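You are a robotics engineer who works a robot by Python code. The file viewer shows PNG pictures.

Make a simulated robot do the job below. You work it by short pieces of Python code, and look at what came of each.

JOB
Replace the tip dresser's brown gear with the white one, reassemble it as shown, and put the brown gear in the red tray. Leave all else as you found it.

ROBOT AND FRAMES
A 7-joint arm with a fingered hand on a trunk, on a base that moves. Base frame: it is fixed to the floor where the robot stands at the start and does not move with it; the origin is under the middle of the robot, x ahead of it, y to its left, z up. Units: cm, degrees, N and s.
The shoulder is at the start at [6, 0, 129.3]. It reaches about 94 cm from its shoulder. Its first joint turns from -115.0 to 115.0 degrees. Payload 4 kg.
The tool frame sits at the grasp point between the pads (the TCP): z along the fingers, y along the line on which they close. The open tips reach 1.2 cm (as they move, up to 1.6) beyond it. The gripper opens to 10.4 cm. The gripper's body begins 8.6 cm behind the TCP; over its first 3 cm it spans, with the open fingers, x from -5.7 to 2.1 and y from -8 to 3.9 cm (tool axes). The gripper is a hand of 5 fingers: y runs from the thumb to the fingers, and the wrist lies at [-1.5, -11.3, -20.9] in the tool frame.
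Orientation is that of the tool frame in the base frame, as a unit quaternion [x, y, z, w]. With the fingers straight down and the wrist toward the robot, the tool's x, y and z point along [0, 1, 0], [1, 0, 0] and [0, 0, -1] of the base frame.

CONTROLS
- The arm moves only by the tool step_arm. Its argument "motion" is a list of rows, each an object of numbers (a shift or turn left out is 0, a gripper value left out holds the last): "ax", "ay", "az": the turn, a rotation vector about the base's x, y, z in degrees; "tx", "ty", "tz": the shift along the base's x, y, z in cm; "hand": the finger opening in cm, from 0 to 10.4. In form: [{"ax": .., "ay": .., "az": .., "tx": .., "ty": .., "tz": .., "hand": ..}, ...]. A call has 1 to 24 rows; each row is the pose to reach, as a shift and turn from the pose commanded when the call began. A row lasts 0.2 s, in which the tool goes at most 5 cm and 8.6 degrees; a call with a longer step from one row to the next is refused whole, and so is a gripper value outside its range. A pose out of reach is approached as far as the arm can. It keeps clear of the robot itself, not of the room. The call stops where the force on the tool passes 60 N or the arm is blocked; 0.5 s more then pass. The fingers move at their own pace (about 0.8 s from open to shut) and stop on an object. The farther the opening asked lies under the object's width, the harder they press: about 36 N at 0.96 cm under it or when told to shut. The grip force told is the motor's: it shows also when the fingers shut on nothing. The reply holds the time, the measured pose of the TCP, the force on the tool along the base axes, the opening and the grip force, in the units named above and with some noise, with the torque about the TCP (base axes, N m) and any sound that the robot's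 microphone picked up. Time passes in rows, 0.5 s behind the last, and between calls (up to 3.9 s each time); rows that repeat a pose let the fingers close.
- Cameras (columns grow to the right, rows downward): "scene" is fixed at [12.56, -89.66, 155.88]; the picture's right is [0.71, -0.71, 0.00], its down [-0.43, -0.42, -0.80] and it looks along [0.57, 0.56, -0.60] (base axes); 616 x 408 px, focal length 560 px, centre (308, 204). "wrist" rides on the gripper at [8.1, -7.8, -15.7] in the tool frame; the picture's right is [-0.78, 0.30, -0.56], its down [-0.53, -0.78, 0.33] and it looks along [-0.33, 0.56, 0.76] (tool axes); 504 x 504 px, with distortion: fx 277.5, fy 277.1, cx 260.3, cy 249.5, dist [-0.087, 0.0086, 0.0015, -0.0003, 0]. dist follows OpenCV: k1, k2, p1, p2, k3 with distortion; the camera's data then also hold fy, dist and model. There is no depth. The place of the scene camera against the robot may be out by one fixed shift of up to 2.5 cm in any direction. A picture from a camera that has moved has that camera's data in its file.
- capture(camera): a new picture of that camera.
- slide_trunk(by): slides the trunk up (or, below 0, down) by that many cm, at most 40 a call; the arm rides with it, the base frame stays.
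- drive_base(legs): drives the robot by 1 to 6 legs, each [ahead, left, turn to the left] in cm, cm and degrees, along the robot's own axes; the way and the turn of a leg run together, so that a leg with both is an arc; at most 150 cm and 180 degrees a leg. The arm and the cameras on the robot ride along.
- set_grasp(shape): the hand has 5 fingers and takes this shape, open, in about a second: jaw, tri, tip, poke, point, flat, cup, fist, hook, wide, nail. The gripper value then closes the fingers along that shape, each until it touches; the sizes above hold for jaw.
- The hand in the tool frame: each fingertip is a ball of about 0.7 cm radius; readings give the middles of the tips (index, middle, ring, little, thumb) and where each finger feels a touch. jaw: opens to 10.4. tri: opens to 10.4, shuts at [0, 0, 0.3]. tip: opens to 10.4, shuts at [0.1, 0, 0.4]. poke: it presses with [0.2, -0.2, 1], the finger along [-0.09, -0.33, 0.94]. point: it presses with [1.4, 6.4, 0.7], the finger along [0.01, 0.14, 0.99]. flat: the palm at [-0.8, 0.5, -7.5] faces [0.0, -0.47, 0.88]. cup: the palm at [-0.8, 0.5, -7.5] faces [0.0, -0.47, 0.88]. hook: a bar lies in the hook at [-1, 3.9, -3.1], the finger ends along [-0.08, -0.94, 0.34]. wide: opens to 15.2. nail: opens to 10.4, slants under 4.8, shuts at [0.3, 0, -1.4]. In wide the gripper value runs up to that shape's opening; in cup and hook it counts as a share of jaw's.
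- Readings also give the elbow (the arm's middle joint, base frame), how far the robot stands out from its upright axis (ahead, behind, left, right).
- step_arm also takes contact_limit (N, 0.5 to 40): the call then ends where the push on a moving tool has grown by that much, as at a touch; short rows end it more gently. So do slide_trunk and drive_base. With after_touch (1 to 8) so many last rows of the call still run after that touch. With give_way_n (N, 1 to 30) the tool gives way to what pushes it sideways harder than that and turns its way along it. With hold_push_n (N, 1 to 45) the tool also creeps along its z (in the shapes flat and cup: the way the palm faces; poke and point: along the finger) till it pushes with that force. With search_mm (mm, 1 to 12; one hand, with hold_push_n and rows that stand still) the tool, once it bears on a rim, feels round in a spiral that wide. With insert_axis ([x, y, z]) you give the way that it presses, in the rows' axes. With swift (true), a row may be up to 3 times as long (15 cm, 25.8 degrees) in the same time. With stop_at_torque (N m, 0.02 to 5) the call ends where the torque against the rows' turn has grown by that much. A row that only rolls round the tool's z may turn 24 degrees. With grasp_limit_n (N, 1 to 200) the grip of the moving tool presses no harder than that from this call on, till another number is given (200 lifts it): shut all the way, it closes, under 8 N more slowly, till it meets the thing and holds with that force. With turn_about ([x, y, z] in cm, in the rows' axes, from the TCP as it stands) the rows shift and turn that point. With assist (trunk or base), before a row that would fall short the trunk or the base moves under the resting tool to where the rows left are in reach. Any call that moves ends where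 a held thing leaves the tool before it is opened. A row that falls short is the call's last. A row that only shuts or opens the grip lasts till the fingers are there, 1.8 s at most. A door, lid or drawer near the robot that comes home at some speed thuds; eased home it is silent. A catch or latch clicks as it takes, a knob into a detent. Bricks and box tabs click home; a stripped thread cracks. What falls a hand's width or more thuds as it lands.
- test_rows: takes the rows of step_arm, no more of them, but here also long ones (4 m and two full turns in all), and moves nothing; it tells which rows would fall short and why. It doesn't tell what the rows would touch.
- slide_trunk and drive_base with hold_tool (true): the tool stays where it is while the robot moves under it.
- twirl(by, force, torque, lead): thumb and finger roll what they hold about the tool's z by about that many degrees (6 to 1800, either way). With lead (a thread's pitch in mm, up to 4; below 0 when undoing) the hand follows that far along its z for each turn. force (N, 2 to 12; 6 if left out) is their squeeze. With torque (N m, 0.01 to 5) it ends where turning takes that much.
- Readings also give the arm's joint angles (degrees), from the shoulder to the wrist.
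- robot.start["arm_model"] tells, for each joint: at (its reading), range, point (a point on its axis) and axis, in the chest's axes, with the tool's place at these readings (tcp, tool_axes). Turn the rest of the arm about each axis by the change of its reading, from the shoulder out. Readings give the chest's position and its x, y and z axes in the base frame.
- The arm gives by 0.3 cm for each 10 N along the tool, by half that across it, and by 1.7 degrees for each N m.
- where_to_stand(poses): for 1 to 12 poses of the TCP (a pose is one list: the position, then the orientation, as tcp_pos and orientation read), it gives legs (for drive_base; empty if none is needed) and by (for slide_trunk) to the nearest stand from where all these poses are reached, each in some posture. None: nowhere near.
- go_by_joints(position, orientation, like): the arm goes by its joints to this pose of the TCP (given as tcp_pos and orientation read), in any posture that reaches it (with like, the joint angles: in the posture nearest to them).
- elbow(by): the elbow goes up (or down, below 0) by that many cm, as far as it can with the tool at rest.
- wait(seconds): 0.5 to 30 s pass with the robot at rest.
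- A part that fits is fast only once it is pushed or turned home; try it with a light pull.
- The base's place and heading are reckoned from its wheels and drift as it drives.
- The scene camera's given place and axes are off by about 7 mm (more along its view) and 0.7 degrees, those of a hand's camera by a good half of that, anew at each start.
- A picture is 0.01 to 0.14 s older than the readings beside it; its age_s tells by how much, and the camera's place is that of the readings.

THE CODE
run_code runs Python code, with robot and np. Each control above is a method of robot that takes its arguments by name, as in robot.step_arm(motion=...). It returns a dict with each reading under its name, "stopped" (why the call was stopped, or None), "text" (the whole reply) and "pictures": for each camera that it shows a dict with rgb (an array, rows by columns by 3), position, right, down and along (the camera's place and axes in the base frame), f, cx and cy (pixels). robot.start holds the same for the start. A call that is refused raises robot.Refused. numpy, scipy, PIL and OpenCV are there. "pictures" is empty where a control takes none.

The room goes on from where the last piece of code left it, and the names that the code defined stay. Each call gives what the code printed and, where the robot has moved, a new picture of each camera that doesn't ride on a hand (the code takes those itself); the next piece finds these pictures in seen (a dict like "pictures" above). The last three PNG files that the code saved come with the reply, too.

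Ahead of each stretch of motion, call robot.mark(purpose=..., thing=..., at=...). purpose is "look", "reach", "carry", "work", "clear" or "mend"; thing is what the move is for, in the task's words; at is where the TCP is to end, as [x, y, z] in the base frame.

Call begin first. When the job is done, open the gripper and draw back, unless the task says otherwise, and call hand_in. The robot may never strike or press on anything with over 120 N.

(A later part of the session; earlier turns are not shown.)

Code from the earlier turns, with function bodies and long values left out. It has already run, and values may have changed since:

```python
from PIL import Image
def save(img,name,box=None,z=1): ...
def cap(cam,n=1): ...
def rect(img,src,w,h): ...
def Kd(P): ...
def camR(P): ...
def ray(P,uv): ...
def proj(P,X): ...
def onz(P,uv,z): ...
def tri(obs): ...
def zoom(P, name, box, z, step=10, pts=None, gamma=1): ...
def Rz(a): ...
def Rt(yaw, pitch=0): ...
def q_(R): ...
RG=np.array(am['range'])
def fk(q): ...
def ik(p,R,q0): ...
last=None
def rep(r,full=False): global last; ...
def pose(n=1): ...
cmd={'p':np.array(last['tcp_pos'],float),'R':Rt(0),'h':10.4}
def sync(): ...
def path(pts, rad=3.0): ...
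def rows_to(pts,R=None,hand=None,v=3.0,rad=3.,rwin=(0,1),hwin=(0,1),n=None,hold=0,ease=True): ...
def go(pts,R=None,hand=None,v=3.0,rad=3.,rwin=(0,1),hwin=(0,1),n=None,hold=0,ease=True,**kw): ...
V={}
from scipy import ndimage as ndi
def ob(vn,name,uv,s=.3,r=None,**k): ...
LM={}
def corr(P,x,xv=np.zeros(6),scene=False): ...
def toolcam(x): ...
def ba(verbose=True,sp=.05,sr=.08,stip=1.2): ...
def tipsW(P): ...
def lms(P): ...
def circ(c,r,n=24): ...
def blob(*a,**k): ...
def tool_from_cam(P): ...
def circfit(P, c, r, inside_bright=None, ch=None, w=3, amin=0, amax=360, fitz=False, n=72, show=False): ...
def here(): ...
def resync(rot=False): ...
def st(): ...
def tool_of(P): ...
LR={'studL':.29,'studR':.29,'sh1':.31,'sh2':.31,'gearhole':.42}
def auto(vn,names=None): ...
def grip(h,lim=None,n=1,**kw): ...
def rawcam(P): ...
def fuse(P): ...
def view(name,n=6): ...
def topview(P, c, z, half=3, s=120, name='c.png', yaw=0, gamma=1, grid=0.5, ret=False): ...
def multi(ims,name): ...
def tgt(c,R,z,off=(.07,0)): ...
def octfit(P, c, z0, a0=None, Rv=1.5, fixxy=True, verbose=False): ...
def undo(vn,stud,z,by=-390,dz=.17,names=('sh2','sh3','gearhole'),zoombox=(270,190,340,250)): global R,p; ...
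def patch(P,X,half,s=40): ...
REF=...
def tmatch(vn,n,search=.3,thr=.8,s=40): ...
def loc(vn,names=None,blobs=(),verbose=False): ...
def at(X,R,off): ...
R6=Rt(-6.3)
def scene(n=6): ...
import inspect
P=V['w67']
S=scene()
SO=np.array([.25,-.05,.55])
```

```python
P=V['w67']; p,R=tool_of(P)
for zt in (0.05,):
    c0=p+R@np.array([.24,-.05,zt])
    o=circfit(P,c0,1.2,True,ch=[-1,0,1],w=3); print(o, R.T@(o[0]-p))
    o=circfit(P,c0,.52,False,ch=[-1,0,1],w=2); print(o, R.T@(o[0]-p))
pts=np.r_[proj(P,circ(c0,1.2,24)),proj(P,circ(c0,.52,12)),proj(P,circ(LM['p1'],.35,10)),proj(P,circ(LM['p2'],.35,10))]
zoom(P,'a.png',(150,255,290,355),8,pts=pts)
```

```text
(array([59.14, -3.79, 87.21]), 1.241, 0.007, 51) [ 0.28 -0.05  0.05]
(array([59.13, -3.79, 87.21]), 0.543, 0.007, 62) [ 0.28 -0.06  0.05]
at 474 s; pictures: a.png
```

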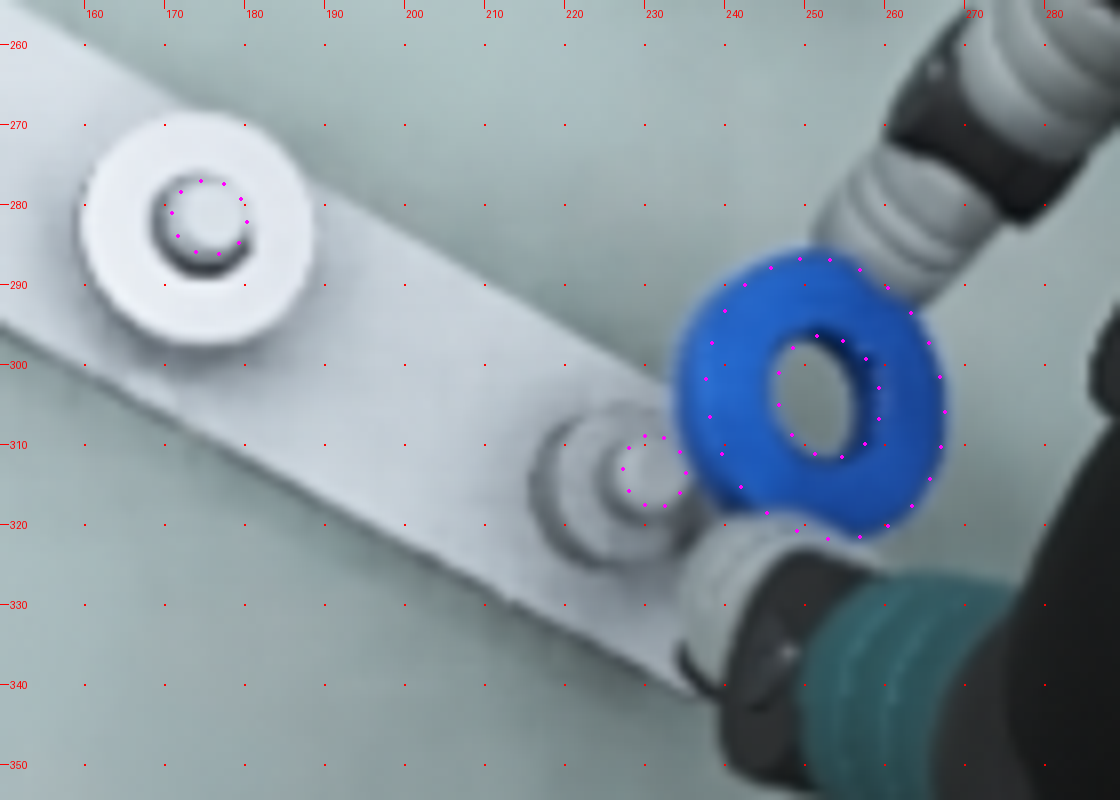

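```python
SO=np.array([.29,-.05,.55]); Rg=Rt(-22)
t=at([59.15,-4.14,83.95],Rg,SO)
robot.mark(purpose='carry',thing='blue spacer',at=[float(t[0]),float(t[1]),83.5])
r=go([t+[0,0,.8],t],Rg,v=1.2,rad=1,rwin=(0,.75))
print(r['joint_angles'] if 'joint_angles' in r else r.keys())
P=view('w68'); p,R=loc('w68')
c0=p+R@np.array([.29,-.05,.05])
o=circfit(P,c0,1.2,True,ch=[-1,0,1],w=3); print(o, R.T@(o[0]-p))
o=circfit(P,c0,.52,False,ch=[-1,0,1],w=2); print(o, R.T@(o[0]-p))
pts=np.r_[proj(P,circ(c0,1.2,24)),proj(P,circ(c0,.52,12)),proj(P,circ(LM['p1'],.35,10)),proj(P,circ(LM['p2'],.35,10))]
zoom(P,'a.png',(150,235,290,345),8,pts=pts)
```

```text
t 474.8 pos [59.07, -4.53, 84.63] rot [ -0.24   0.08 -21.76] F [-0.2, 0.4, 0.4] T [0.03, -0.01, 0.01] op 1.96 gf 3.0 stop None ['touch: [[0.13, 1.17, 0.41], -, -, -, [0.16, -1.31, 0.27]]', "joints allow a turn about the tool's z of: [50.0, -10.0]"]
   err [-0.02 -0.1   0.13] [-0.22  0.13  0.24] q [18.2, 84.6, 27.9, 128.5, -153.4, 75.5, 159.9]
dict_keys(['stopped', 'text', 'time', 'tcp_pos', 'orientation', 'ft_force', 'wrist_torque', 'opening', 'gripper_force', 'shape', 'fingertips', 'touch', 'joint angles', 'elbow', "joints allow a turn about the tool's z of", 'trunk travel left (down, up)', 'robot x, y, heading', 'stands out', 'chest position', 'chest axes', 'pictures'])
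   loc w68 [59.1  -4.51 84.61] ['gearhole', 'qNR', 'qFR'] dx [-0.01  0.01  0.03 -0.03  0.01  0.03] res 1.1
(array([59.16, -4.24, 84.56]), 1.248, 0.007, 51) [ 0.28 -0.05  0.05]
(array([59.15, -4.23, 84.56]), 0.54, 0.008, 72) [ 0.28 -0.06  0.05]
at 475 s; pictures: scene, a.png
```

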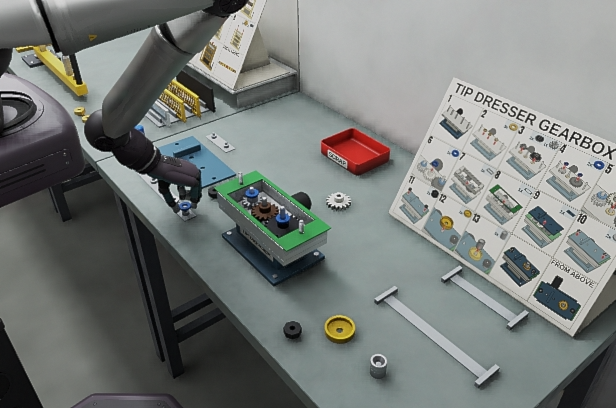

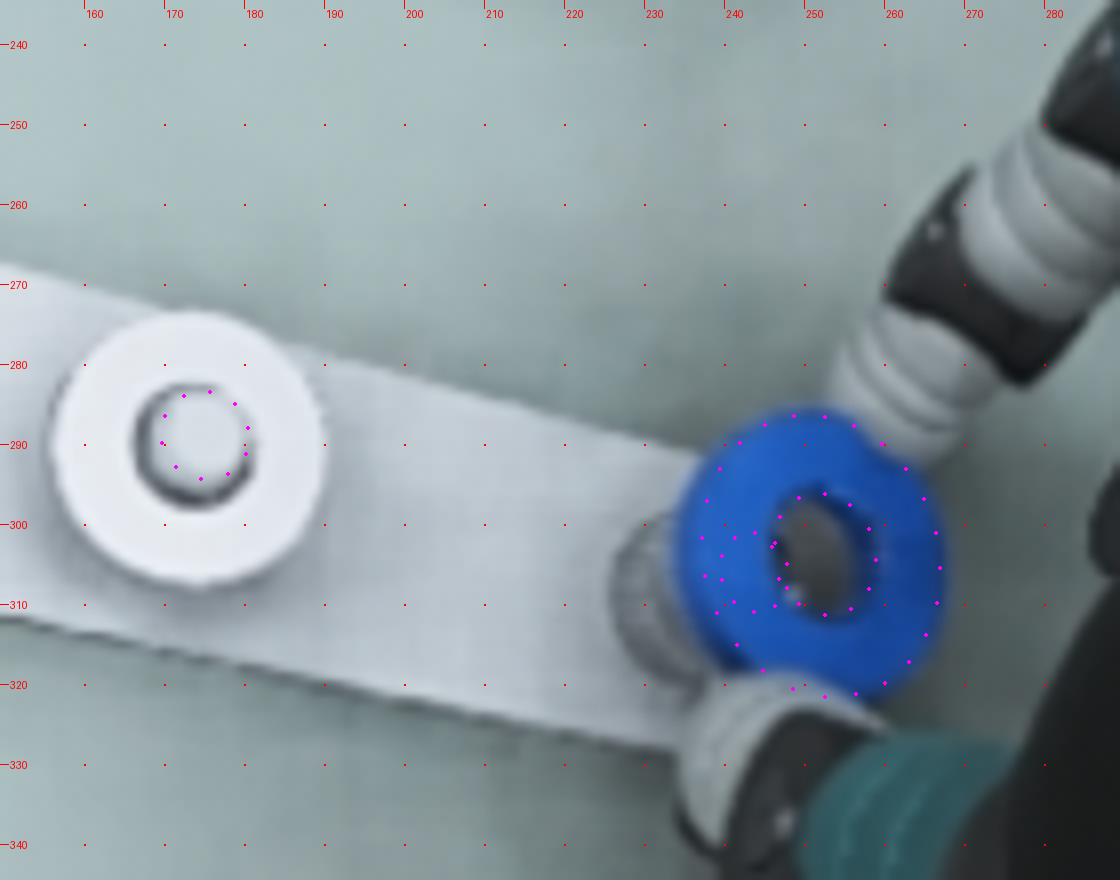

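```python
cmd['p']=p.copy()
t=np.array([p[0]+.01,p[1]+.11,83.52])
r=go([[t[0],t[1],84.25],t],v=.25,rad=.2,ease=False,contact_limit=2.5)
P=view('w69'); p,R=loc('w69')
c0=p+R@np.array([.29,-.05,.05])
o=circfit(P,c0,1.2,True,ch=[-1,0,1],w=3); print(o, R.T@(o[0]-p))
pts=np.r_[proj(P,circ(c0,1.2,24)),proj(P,circ(LM['p1'],.35,10)),proj(P,circ(LM['p2'],.35,10))]
zoom(P,'a.png',(150,235,290,345),8,pts=pts)
```

```text
t 476.4 pos [59.25, -4.43, 83.63] rot [ -0.24   0.08 -21.6 ] F [-0.8, -0.2, 0.5] T [0.01, 0.02, 0.01] op 1.96 gf 2.7 stop None ['touch: [[0.23, 1.21, 0.44], -, -, -, [0.13, -1.31, 0.28]]', "joints allow a turn about the tool's z of: [50.0, -10.0]"]
   err [ 0.14 -0.03  0.11] [-0.22  0.13  0.4 ] q [17.8, 86.3, 27.4, 127.0, -154.1, 75.6, 160.0]
   loc w69 [59.19 -4.36 83.58] ['gearhole', 'qNR'] dx [-0.04  0.03  0.01 -0.04 -0.01  0.03] res 1.5
(array([59.26, -4.1 , 83.53]), 1.253, 0.01, 56) [ 0.27 -0.04  0.05]
at 476 s; pictures: scene, a.png
```

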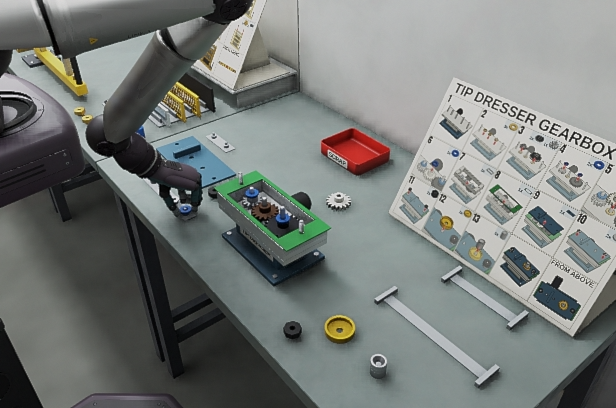

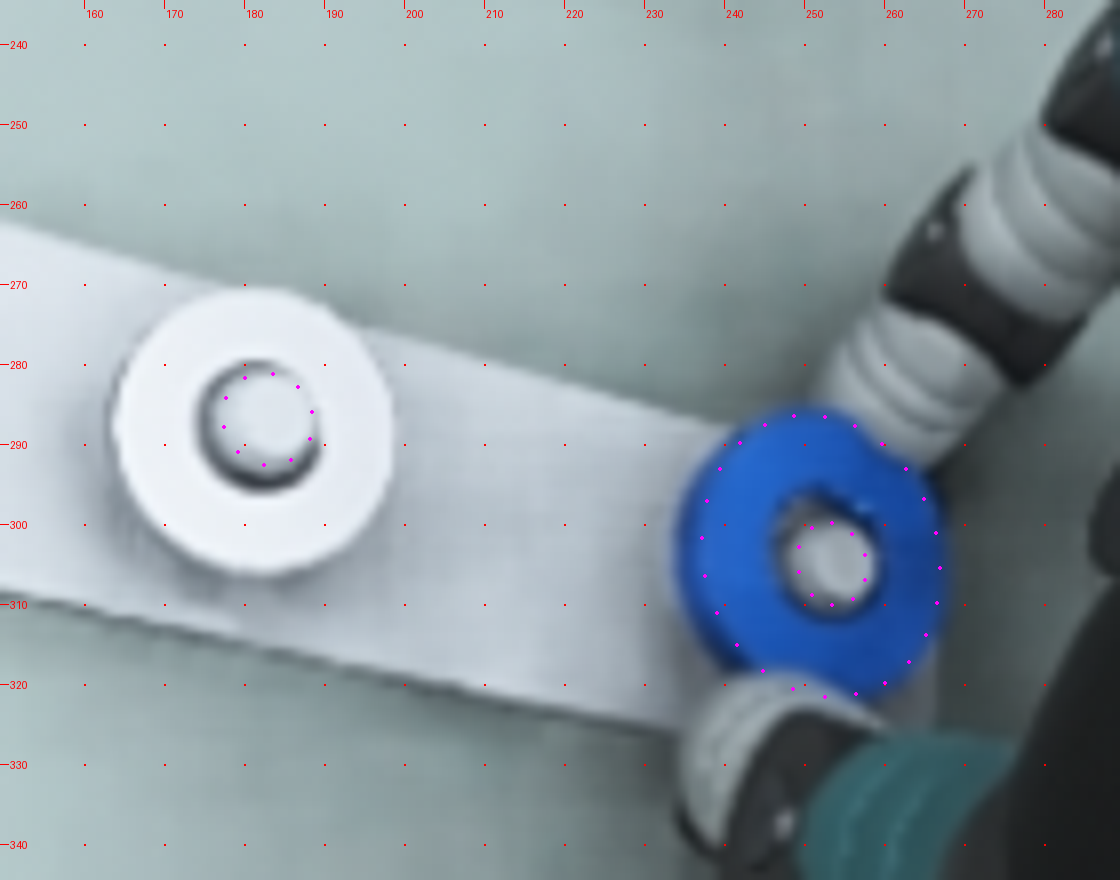

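```python
robot.mark(purpose='clear',thing='blue spacer',at=[59.2,-4.4,83.6])
cmd['p']=p.copy()
r=grip(3.3)
P=view('w70'); p,R=loc('w70')
o=circfit(P,[59.2,-4.1,83.42],1.24,True,ch=[-1,0,1],w=3); print(o)
zoom(P,'a.png',(150,235,290,345),8)
for j in robot.start['arm_model']['joints'] if 'joints' in robot.start['arm_model'] else robot.start['arm_model']: print(j)
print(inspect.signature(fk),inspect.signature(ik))
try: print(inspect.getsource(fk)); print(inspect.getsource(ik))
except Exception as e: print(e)
```

```text
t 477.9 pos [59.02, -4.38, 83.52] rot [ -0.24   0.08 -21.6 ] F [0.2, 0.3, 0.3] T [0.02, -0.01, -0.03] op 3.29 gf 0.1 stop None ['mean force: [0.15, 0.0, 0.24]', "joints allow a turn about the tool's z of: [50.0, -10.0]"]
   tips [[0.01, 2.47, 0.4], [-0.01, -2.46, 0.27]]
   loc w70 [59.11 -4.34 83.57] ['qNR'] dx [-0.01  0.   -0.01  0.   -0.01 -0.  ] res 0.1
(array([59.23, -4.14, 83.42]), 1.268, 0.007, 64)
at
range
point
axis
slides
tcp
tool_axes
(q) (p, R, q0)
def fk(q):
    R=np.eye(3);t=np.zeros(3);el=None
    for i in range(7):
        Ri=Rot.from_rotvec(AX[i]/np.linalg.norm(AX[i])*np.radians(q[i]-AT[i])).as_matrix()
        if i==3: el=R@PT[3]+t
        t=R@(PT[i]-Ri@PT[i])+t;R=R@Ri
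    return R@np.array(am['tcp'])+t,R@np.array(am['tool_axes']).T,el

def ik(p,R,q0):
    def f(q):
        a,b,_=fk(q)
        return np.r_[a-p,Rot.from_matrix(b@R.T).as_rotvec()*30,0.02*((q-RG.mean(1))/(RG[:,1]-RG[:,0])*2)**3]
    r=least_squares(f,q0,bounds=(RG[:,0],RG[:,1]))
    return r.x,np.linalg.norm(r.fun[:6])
at 478 s; pictures: scene, a.png
```

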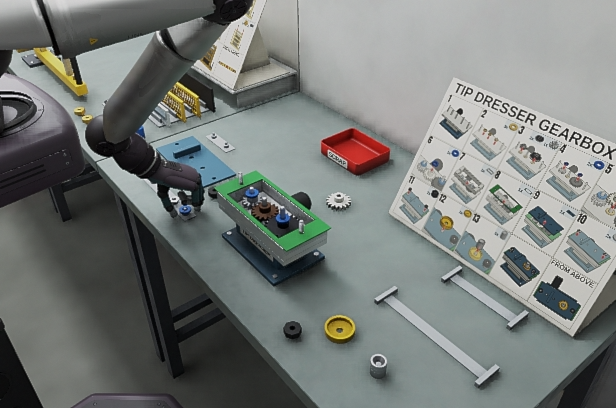

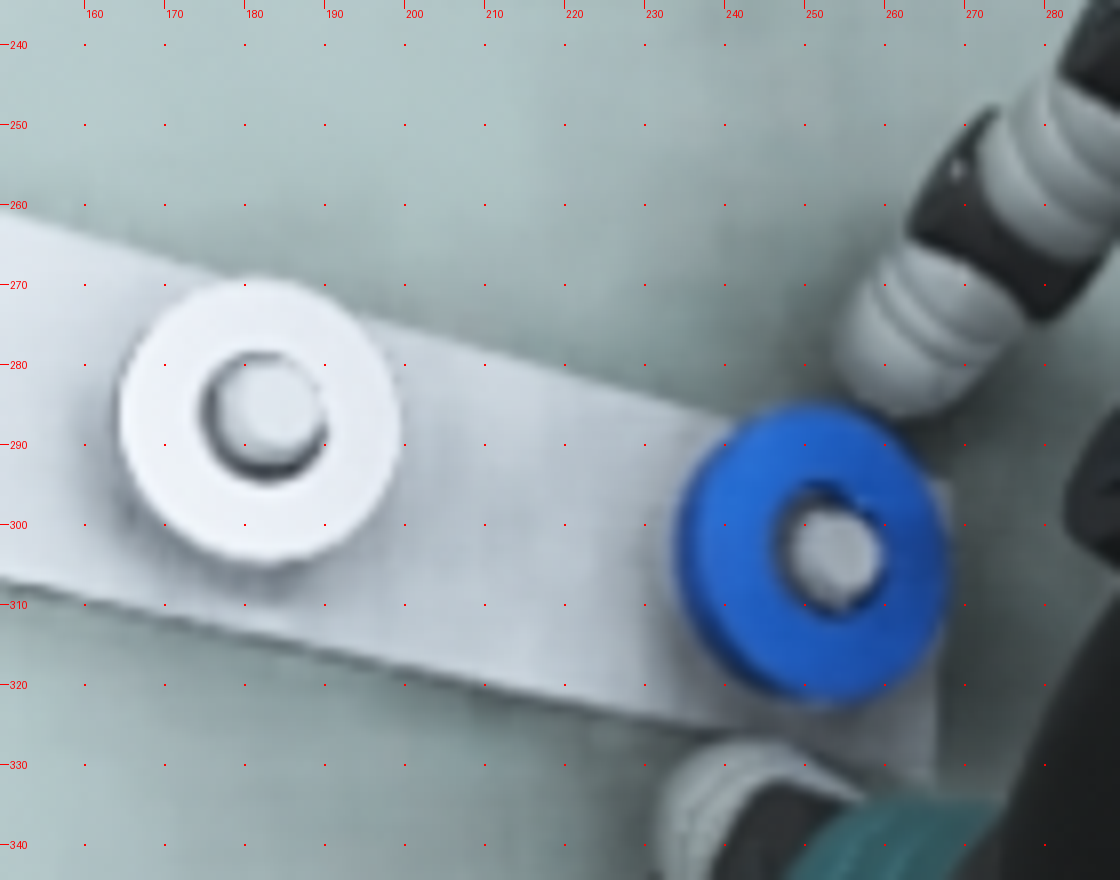

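```python
print(RG, last['joint angles'], last['chest position'])
cmd['p']=p.copy()
q0=np.array(last['joint angles']); ch=np.array(last['chest position'])
print(fk(q0)[0]+ch)
def tst(pts,R,**kw):
    rows,_,_=rows_to(pts,R,**kw); t=robot.test_rows(motion=rows); return t['text'].split('\nfingertips')[0]
print(tst([[59.1,-4.4,99],[65.1,-23.3,99],[65.1,-23.3,91.6]],R6,v=4))
print(tst([[59.1,-4.4,99],[65.1,-23.3,99],[65.1,-23.3,91.6],[65.1,-23.3,99],[100,-14,92],[100,-14,85]],R6,v=4))
for nm,pp,RR in [('gear',[65.1,-23.3,91.6],R6),('over',[65.1,-23.3,101],R6),('tray',[101,-14,84.5],R6),('white',[84.6,-24.2,84.4],R6),('pin',[59.1,-4.3,83.5],R6),('pin101',[59.1,-4.3,101],Rt(-22))]:
    for q in (q0,np.array([40,48,8,126,-20,-30,-5.])):
        qq,e=ik(np.array(pp)-ch,RR,q); print(nm,qq.round(0),round(e,2),(fk(qq)[2]+ch).round(0))
```

```text
[[-112.  112.]
 [ -18.  155.]
 [-147.  147.]
 [   2.  152.]
 [-164.  164.]
 [-115.  115.]
 [-172.  172.]] [17.8, 86.4, 27.4, 127.0, -154.2, 75.8, 160.1] [23.37, -9.05, 128.41]
[59.12 -4.28 83.6 ]
every row is in reach
every row is in reach
gear [  89.   90.   57.  125. -150.   44.   71.] 0.0 [ 30. -44. 128.]
gear [ 30.  57.  -1. 125. -24. -39.  -0.] 0.0 [ 55. -24. 148.]
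over [  87.   67.   63.  131. -135.   36.   78.] 0.0 [ 31. -41. 142.]
over [ 16.  39. -16. 131. -42. -32.  25.] 0.0 [ 50. -15. 156.]
tray [  8.  89.   7.  45. -28.  11.  22.] 0.0 [ 64. -14. 129.]
tray [ 6. 88.  1. 45. -9. 10.  8.] 0.0 [ 64. -12. 129.]
white [  58.   95.   55.   84. -135.   31.   68.] 0.0 [ 48. -38. 125.]
white [ 21.  74.   2.  84. -26. -16.  13.] 0.0 [ 61. -21. 138.]
pin [   1.   79.   12.  128. -164.   65.  172.] 0.66 [ 64. -10. 135.]
pin [-39.  81. -17. 128.  11. -57.  38.] 0.0 [ 56.  13. 134.]
pin101 [  38.   64.   59.  145. -130.   77.  139.] 0.0 [ 54. -28. 144.]
pin101 [-33.  36. -11. 145.  39. -33.   9.] 0.0 [ 47.   2. 157.]
at 478 s; pictures: scene
```

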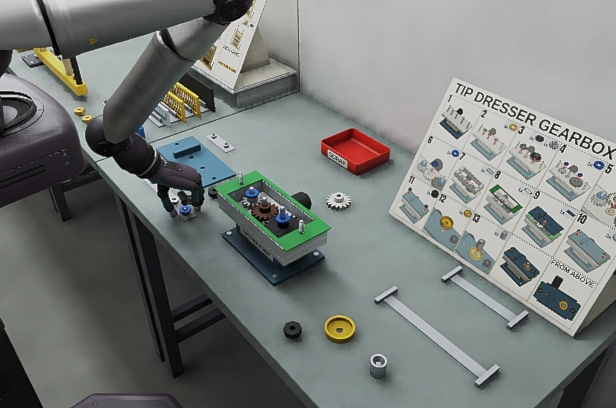

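```python
t=tgt(LM['sh2'],R6,95.0,(.05,0))
robot.mark(purpose='reach',thing='brown gear',at=[float(t[0]),float(t[1]),91.6])
pts=[[59.1,-4.35,87],[60,-7,98.5],[t[0],t[1],98.5],t]
rows,_,_=rows_to(pts,R6,v=3.2,rad=3,rwin=(.35,.85)); print(len(rows),robot.test_rows(motion=rows)['text'].split('\n')[0])
r=go(pts,R6,v=3.2,rad=3,rwin=(.35,.85),hand=3.0,hwin=(.3,1))
P=view('w71'); p,R=loc('w71',blobs=('studL','studR','sh1','sh2'))
Image.fromarray(P['rgb']).resize((1008,1008),Image.BICUBIC).save('a.png')
topview(P,LM['sh2'],90.35,half=5,s=100,name='b.png',gamma=.7)
```

```text
15 every row is in reach
t 481.5 pos [65.0, -23.55, 94.88] rot [-0.08 -0.08 -6.08] F [0.0, 0.5, -0.2] T [-0.02, 0.02, 0.0] op 2.69 gf 0.0 stop None ["joints allow a turn about the tool's z of: [120.0, -320.0]"]
   err [-0.1  -0.2  -0.12] [-0.09 -0.08  0.22] q [74.8, 66.7, 44.6, 127.4, -161.0, 32.2, 105.4]
   loc w71 [ 65.07 -23.53  94.92] ['boltNL', 'gearhole', 'studL', 'sh1'] dx [-0.02  0.05 -0.06 -0.01  0.01 -0.  ] res 1.4
at 482 s; pictures: scene, a.png, b.png
```

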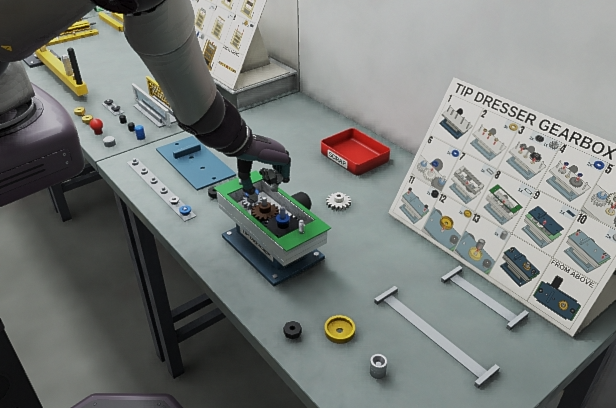

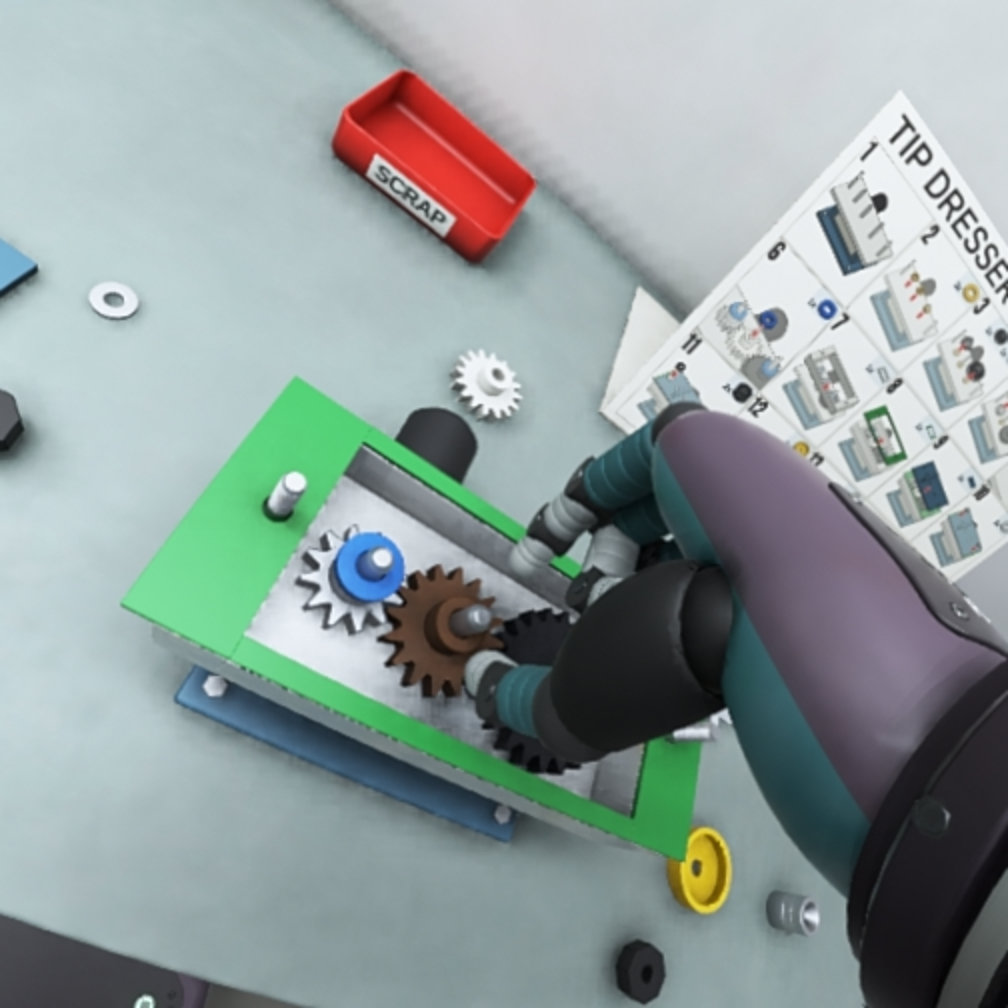

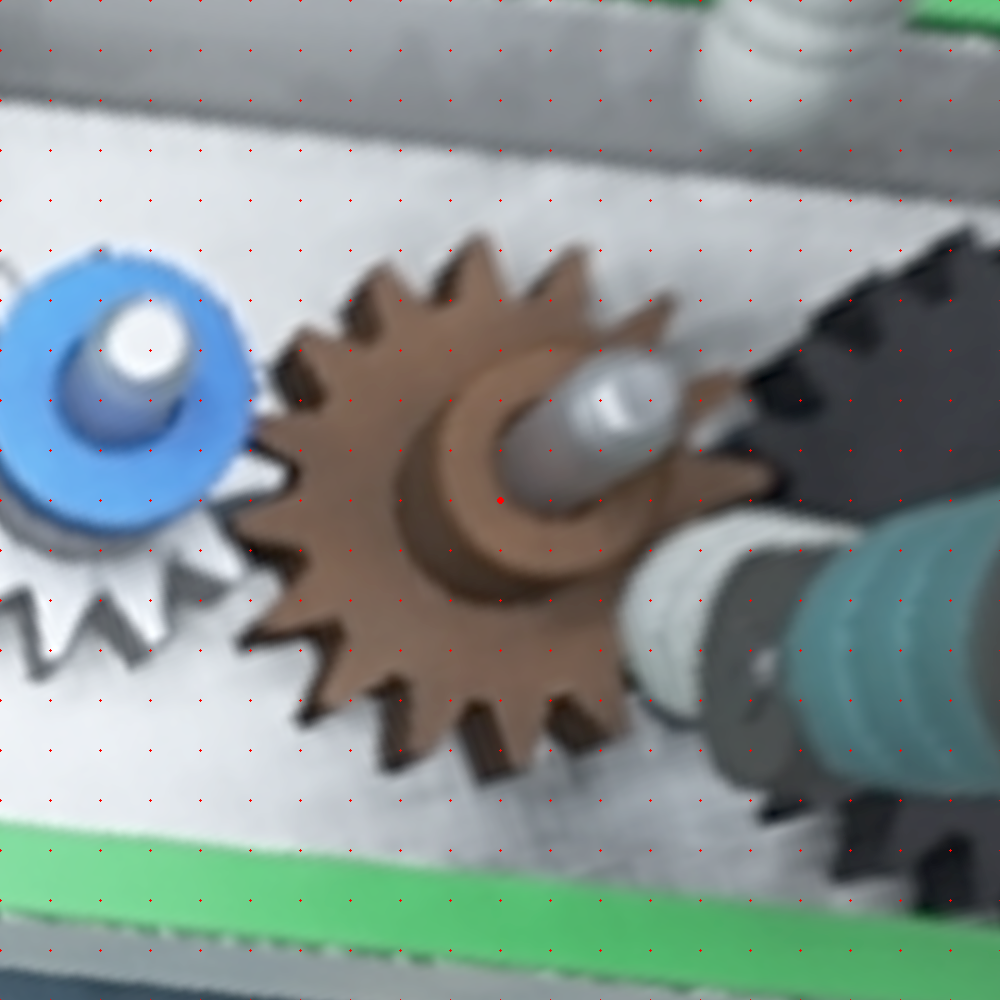

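```python
def gearphase(P,c,z,N=16,r0=2.05,r1=2.55,ch=None,amin=0,amax=360):
    img=P['fl'].mean(2) if ch is None else P['fl']@np.array(ch,float)
    a=np.radians(np.arange(amin,amax,.5)); out=0
    for r_ in np.linspace(r0,r1,6):
        uv=proj(P,np.c_[c[0]+r_*np.cos(a),c[1]+r_*np.sin(a),z+0*a]); v=ndi.map_coordinates(img,[uv[:,1],uv[:,0]],order=1)
        v=v-ndi.uniform_filter1d(v,int(720/N),mode='nearest'); out=out+(v*np.exp(1j*N*a)).sum()
    return round(float(np.degrees(np.angle(out))/N),2),round(float(abs(out)/len(a)/6),2)
P=V['w71']
for seg in [(-45,45),(45,135),(135,202.5),(-45,202.5)]:
    print(seg,gearphase(P,LM['sh2'],90.35,ch=[1,0,-1],amin=seg[0],amax=seg[1]))
print(circfit(P,[65.11,-23.3,91.45],1.0,True,w=1.5,amin=60,amax=220))
print(circfit(P,[65.11,-23.3,90.35],1.0,False,w=1.5,amin=80,amax=200))
print(last['fingertips'],last['opening'])
r=robot.capture(camera='wrist'); print(r.get('opening'), r.get('fingertips'))
ims=[topview(V[v],LM['gearhole'],83.15,half=3.5,s=70,ret=True) for v in ('w71','w53','w55','w8')]
W=Image.new('RGB',(980,980))
for i,im in enumerate(ims): W.paste(im,((i%2)*490,(i//2)*490))
W.save('a.png')
```

```text
(-45, 45) (5.32, 7.37)
(45, 135) (5.72, 6.64)
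(135, 202.5) (4.2, 5.14)
(-45, 202.5) (5.24, 6.69)
(array([ 65.12, -23.34,  91.45]), 1.069, 0.007, 72)
(array([ 65.1 , -23.31,  90.35]), 1.075, 0.008, 72)
[[0.09, 2.23, 0.47], [-0.86, -0.34, -4.73], [-2.44, -0.66, -5.63], [-3.62, -0.83, -6.17], [-0.05, -2.34, 0.38]] 2.69
None None
at 482 s; pictures: a.png
```

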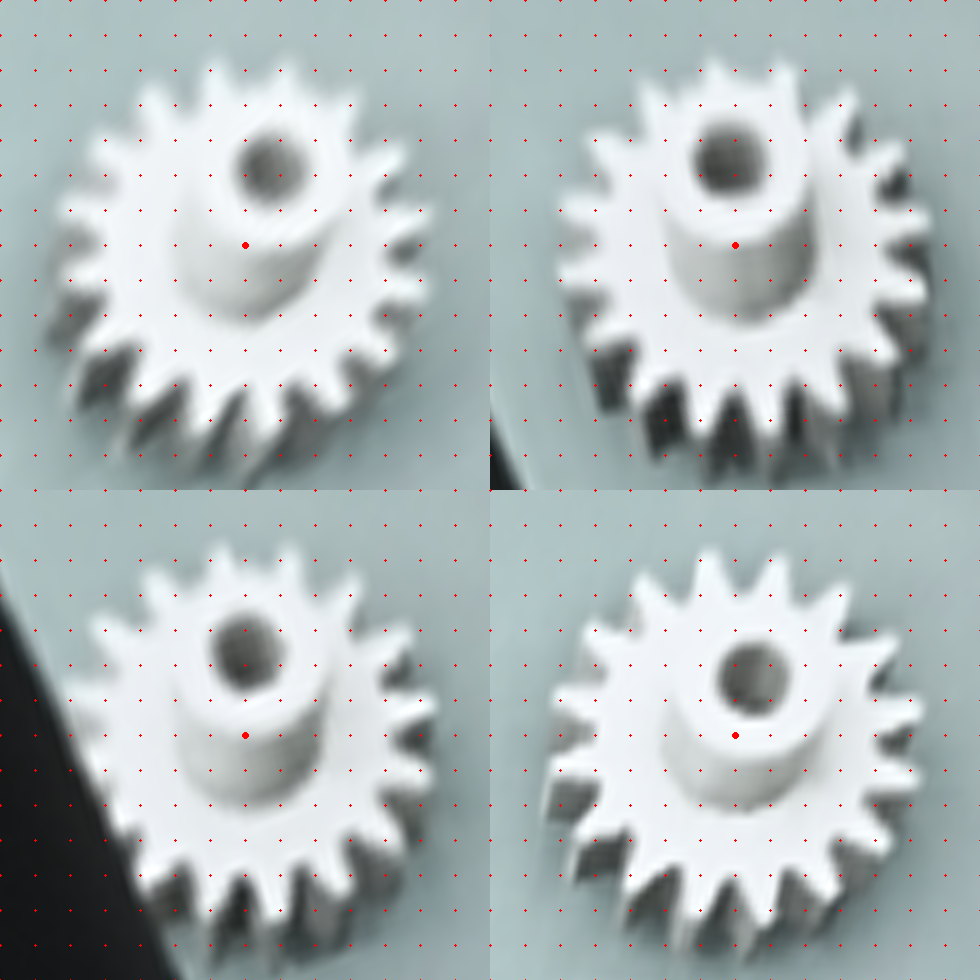

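```python
PH_BROWN=5.2
p,R=tool_of(V['w71']); cmd['p']=p.copy()
t=tgt([65.11,-23.32],R6,91.45,(.05,-.03))
r=go([[t[0],t[1],93.8],[t[0],t[1],92.2]],v=1.0,rad=.6,ease=False,hand=3.1)
r=go(t,v=.2,ease=False,contact_limit=2.0)
print(r['fingertips'])
P=view('w72'); p,R=loc('w72',blobs=('studL','sh1','sh2'))
zoom(P,'a.png',(170,235,320,355),7,gamma=.8)
```

```text
t 483.4 pos [65.34, -23.32, 92.18] rot [ 0.   -0.16 -6.16] F [-0.3, 0.5, 0.1] T [0.02, 0.0, -0.01] op 2.82 gf 0.0 stop None ["joints allow a turn about the tool's z of: [120.0, -320.0]"]
   err [ 0.21  0.05 -0.02] [-0.01 -0.16  0.14] q [77.0, 74.9, 45.7, 125.1, -161.2, 35.7, 98.9]
t 484.8 pos [65.23, -23.33, 91.51] rot [ 0.   -0.16 -6.16] F [0.4, -0.1, -0.2] T [-0.03, 0.0, 0.01] op 2.82 gf 0.1 stop None ["joints allow a turn about the tool's z of: [120.0, -320.0]"]
   err [0.1  0.04 0.06] [-0.01 -0.16  0.14] q [80.5, 79.9, 48.9, 124.5, -158.0, 37.9, 90.6]
[[-0.02, 2.37, 0.49], [-0.86, -0.34, -4.73], [-2.44, -0.66, -5.63], [-3.62, -0.83, -6.17], [-0.05, -2.34, 0.38]]
   loc w72 [ 65.3  -23.31  91.45] ['boltNL', 'gearhole', 'studL', 'sh1'] dx [ 0.   -0.   -0.02  0.01  0.03  0.01] res 1.1
at 485 s; pictures: scene, a.png
```

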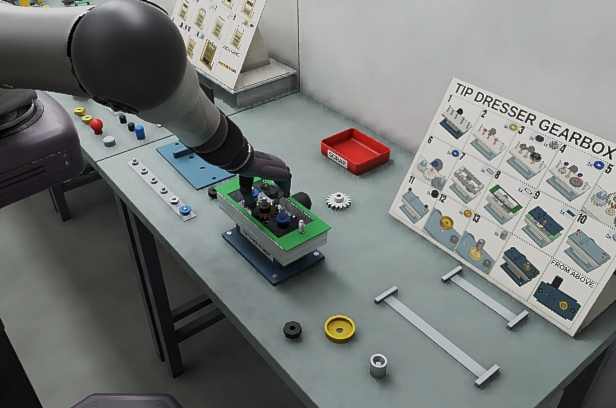

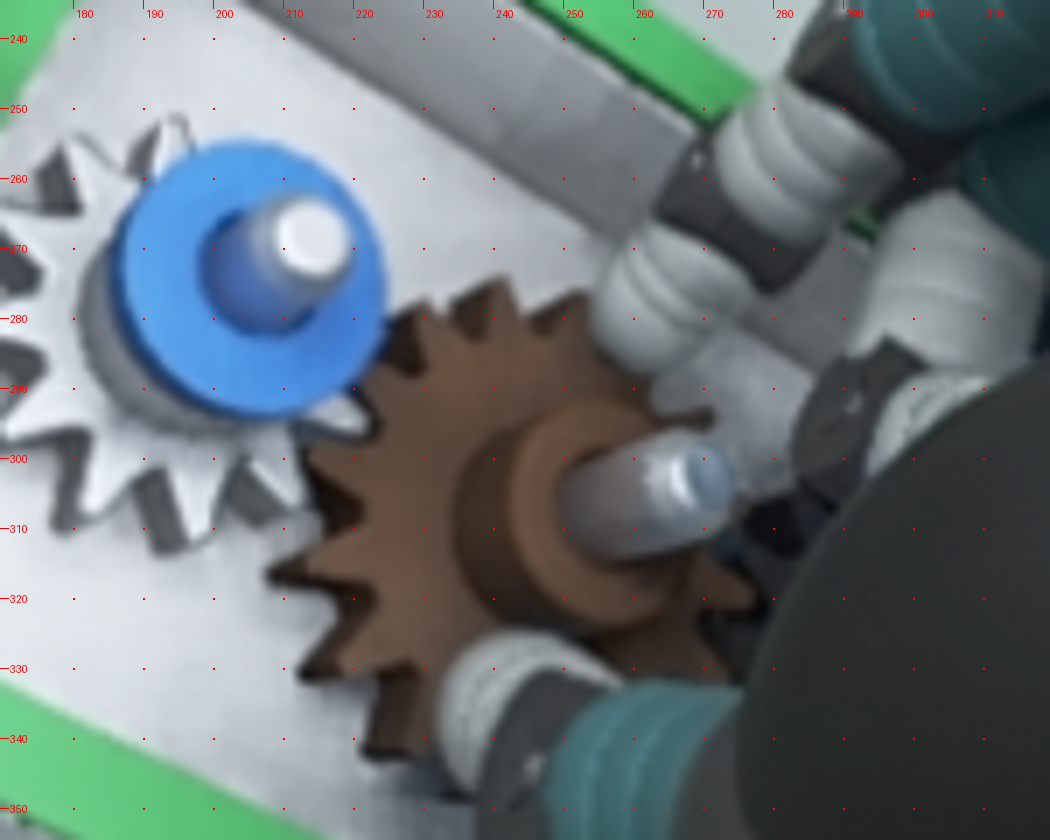

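```python
cmd['p']=p.copy()
r=go([65.14,-23.35,91.48],v=.5,n=1,hand=2.6,grasp_limit_n=9)
r=grip(1.0,9)
P=view('w73'); p,R=loc('w73',blobs=('studL','sh1'))
zoom(P,'a.png',(170,235,320,355),7,gamma=.8)
```

```text
t 485.6 pos [65.03, -23.39, 91.61] rot [-0.08 -0.24 -6.16] F [-0.3, -0.1, -0.1] T [0.0, 0.0, -0.04] op 2.85 gf 0.1 stop None ["joints allow a turn about the tool's z of: [120.0, -320.0]"]
   err [-0.11 -0.04  0.13] [-0.09 -0.24  0.14] q [80.9, 79.8, 48.8, 124.8, -158.3, 37.8, 90.5]
t 486.7 pos [65.03, -23.4, 91.6] rot [-0.08 -0.24 -6.16] F [-1.5, 0.0, -0.1] T [-0.01, -0.01, -0.01] op 2.02 gf 9.0 stop None ['mean force: [0.07, -0.18, 0.17]', 'touch: [[0.05, 1.09, 0.29], -, -, -, [0.03, -1.0, 0.14]]', "joints allow a turn about the tool's z of: [120.0, -320.0]"]
   tips [[0.1, 1.51, 0.24], [-0.01, -1.5, 0.21]]
   loc w73 [ 65.04 -23.39  91.53] ['boltNL', 'gearhole', 'studL', 'sh1'] dx [ 0.01 -0.02 -0.06 -0.    0.01  0.02] res 1.3
at 487 s; pictures: scene, a.png
```

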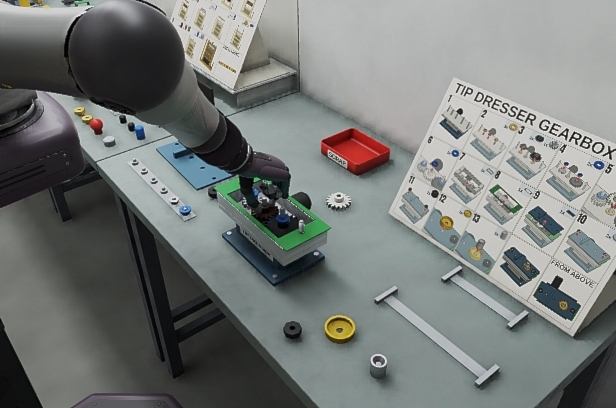

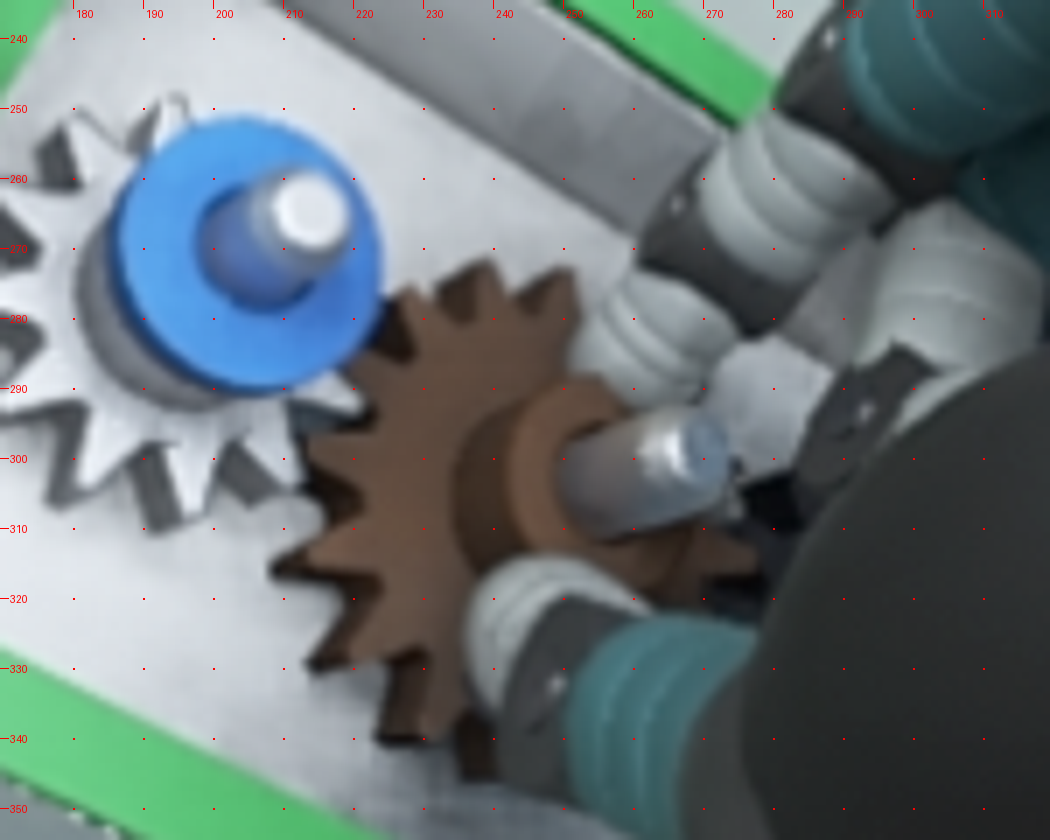

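```python
robot.mark(purpose='work',thing='brown gear',at=[65.1,-23.35,96.0])
cmd['p']=p.copy()
r=go([[65.10,-23.36,91.9],[65.12,-23.34,93.2]],v=.3,ease=False,rad=.2,contact_limit=6)
print(r['fingertips'])
P=view('w74'); p,R=loc('w74',blobs=('studL','sh1'))
zoom(P,'a.png',(170,235,320,355),7,gamma=.8)
```

```text
t 488.3 pos [65.11, -23.23, 93.18] rot [ 0.   -0.16 -6.16] F [-2.2, -1.9, -1.3] T [0.04, -0.02, 0.02] op 1.93 gf 8.4 stop None ['touch: [[0.19, 1.0, 0.25], -, -, -, [-0.15, -0.93, 0.23]]', "joints allow a turn about the tool's z of: [120.0, -320.0]"]
   err [-0.01  0.11 -0.02] [-0.01 -0.16  0.14] q [80.8, 76.9, 50.2, 126.2, -155.5, 37.4, 90.4]
[[0.1, 1.51, 0.24], [-0.8, -0.21, -5.91], [-2.52, -0.4, -6.67], [-3.71, -0.54, -6.97], [-0.14, -1.59, 0.28]]
   loc w74 [ 65.15 -23.27  93.14] ['boltNL', 'gearhole', 'studL', 'sh1'] dx [ 0.01 -0.03 -0.03  0.03  0.02  0.02] res 0.7
at 488 s; pictures: scene, a.png
```

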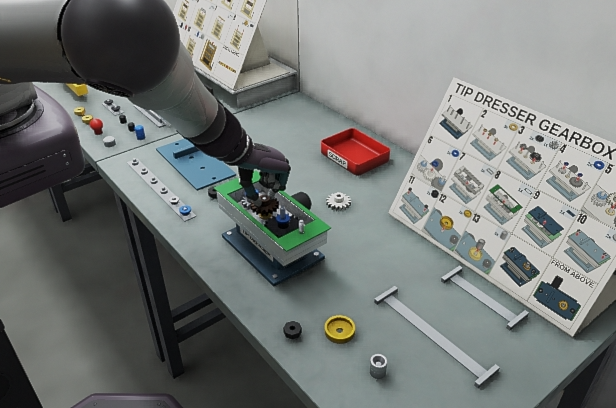

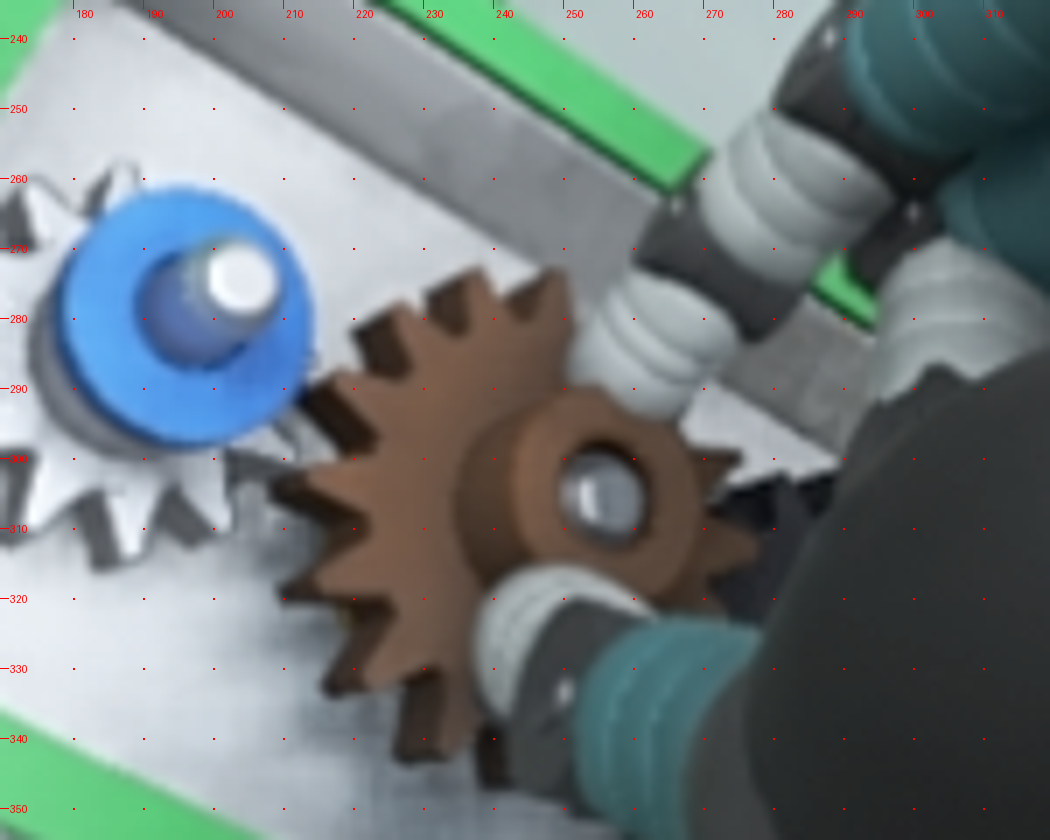

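```python
S=scene()
ims=[topview(Q,[102,-14],85.0,half=11,s=22,grid=2,ret=True) for Q in (V['w71'],V['w67'],V['w74'],S)]
W=Image.new('RGB',(968,968))
for i,im in enumerate(ims): W.paste(im,((i%2)*484,(i//2)*484))
W.save('a.png')
```

```text
at 488 s; pictures: a.png
```

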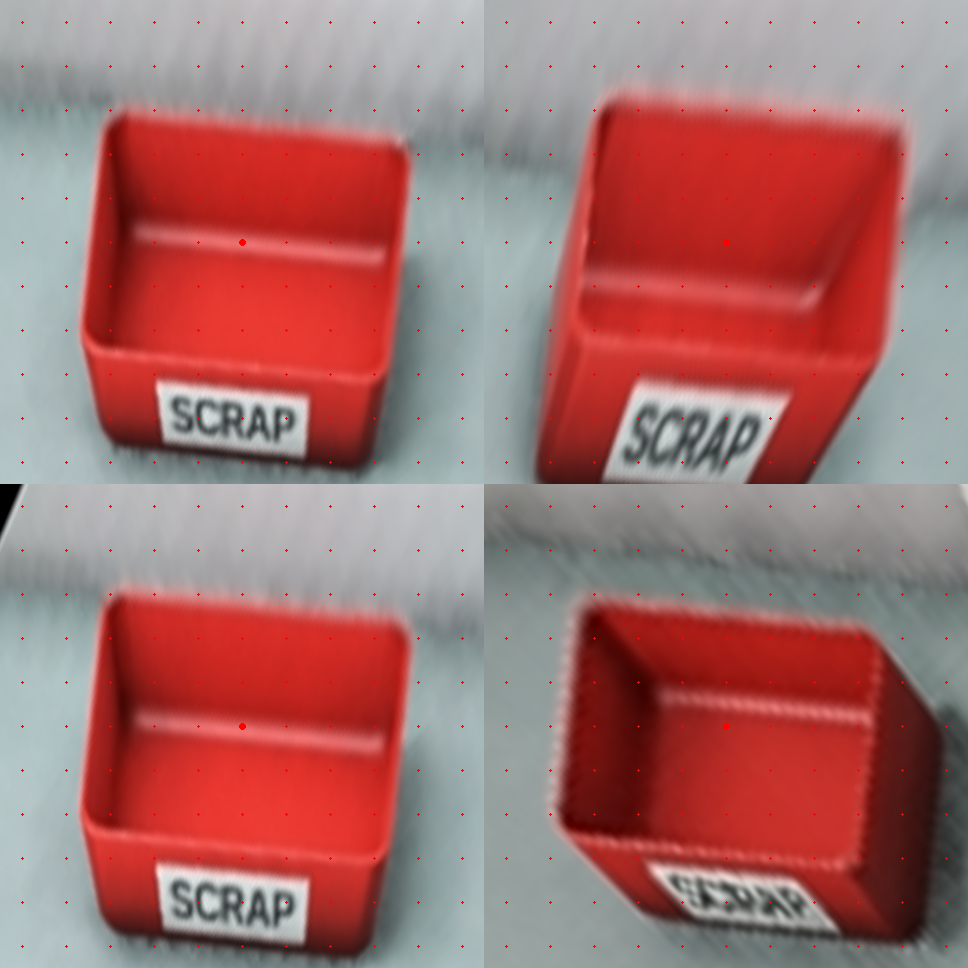

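```python
p,R=tool_of(V['w74']); cmd['p']=p.copy()
r=go([[65.09,-23.36,93.6],[65.09,-23.36,95.9]],v=.5,ease=False,rad=.2,contact_limit=6)
print(r['fingertips'][0],r['fingertips'][4])
P=view('w75'); p,R=loc('w75',blobs=('studL','sh1'))
zoom(P,'a.png',(150,235,320,375),6,gamma=.8)
pts=[[65.1,-23.36,98.3],[80,-19.5,98],[101,-14.1,92],[101,-14.1,86]]
rows,_,_=rows_to(pts,R6,v=3.2,rad=4); print(len(rows),robot.test_rows(motion=rows)['text'].split('\n')[0])
```

```text
t 490.0 pos [65.11, -23.43, 95.96] rot [ 0.   -0.16 -6.16] F [-0.1, -0.3, 0.2] T [-0.01, -0.03, 0.03] op 1.95 gf 9.0 stop None ['touch: [[0.18, 1.11, 0.29], -, -, -, [-0.05, -1.04, 0.23]]', "joints allow a turn about the tool's z of: [110.0, -320.0]"]
   err [ 0.02 -0.07  0.06] [-0.01 -0.16  0.14] q [81.4, 71.4, 52.7, 128.3, -150.5, 35.5, 89.9]
[0.1, 1.55, 0.26] [0.0, -1.48, 0.23]
   loc w75 [ 65.12 -23.37  95.99] ['boltNL', 'gearhole', 'studL', 'sh1'] dx [ 0.03  0.04 -0.02 -0.01  0.03  0.01] res 0.9
19 every row is in reach
at 490 s; pictures: scene, a.png
```

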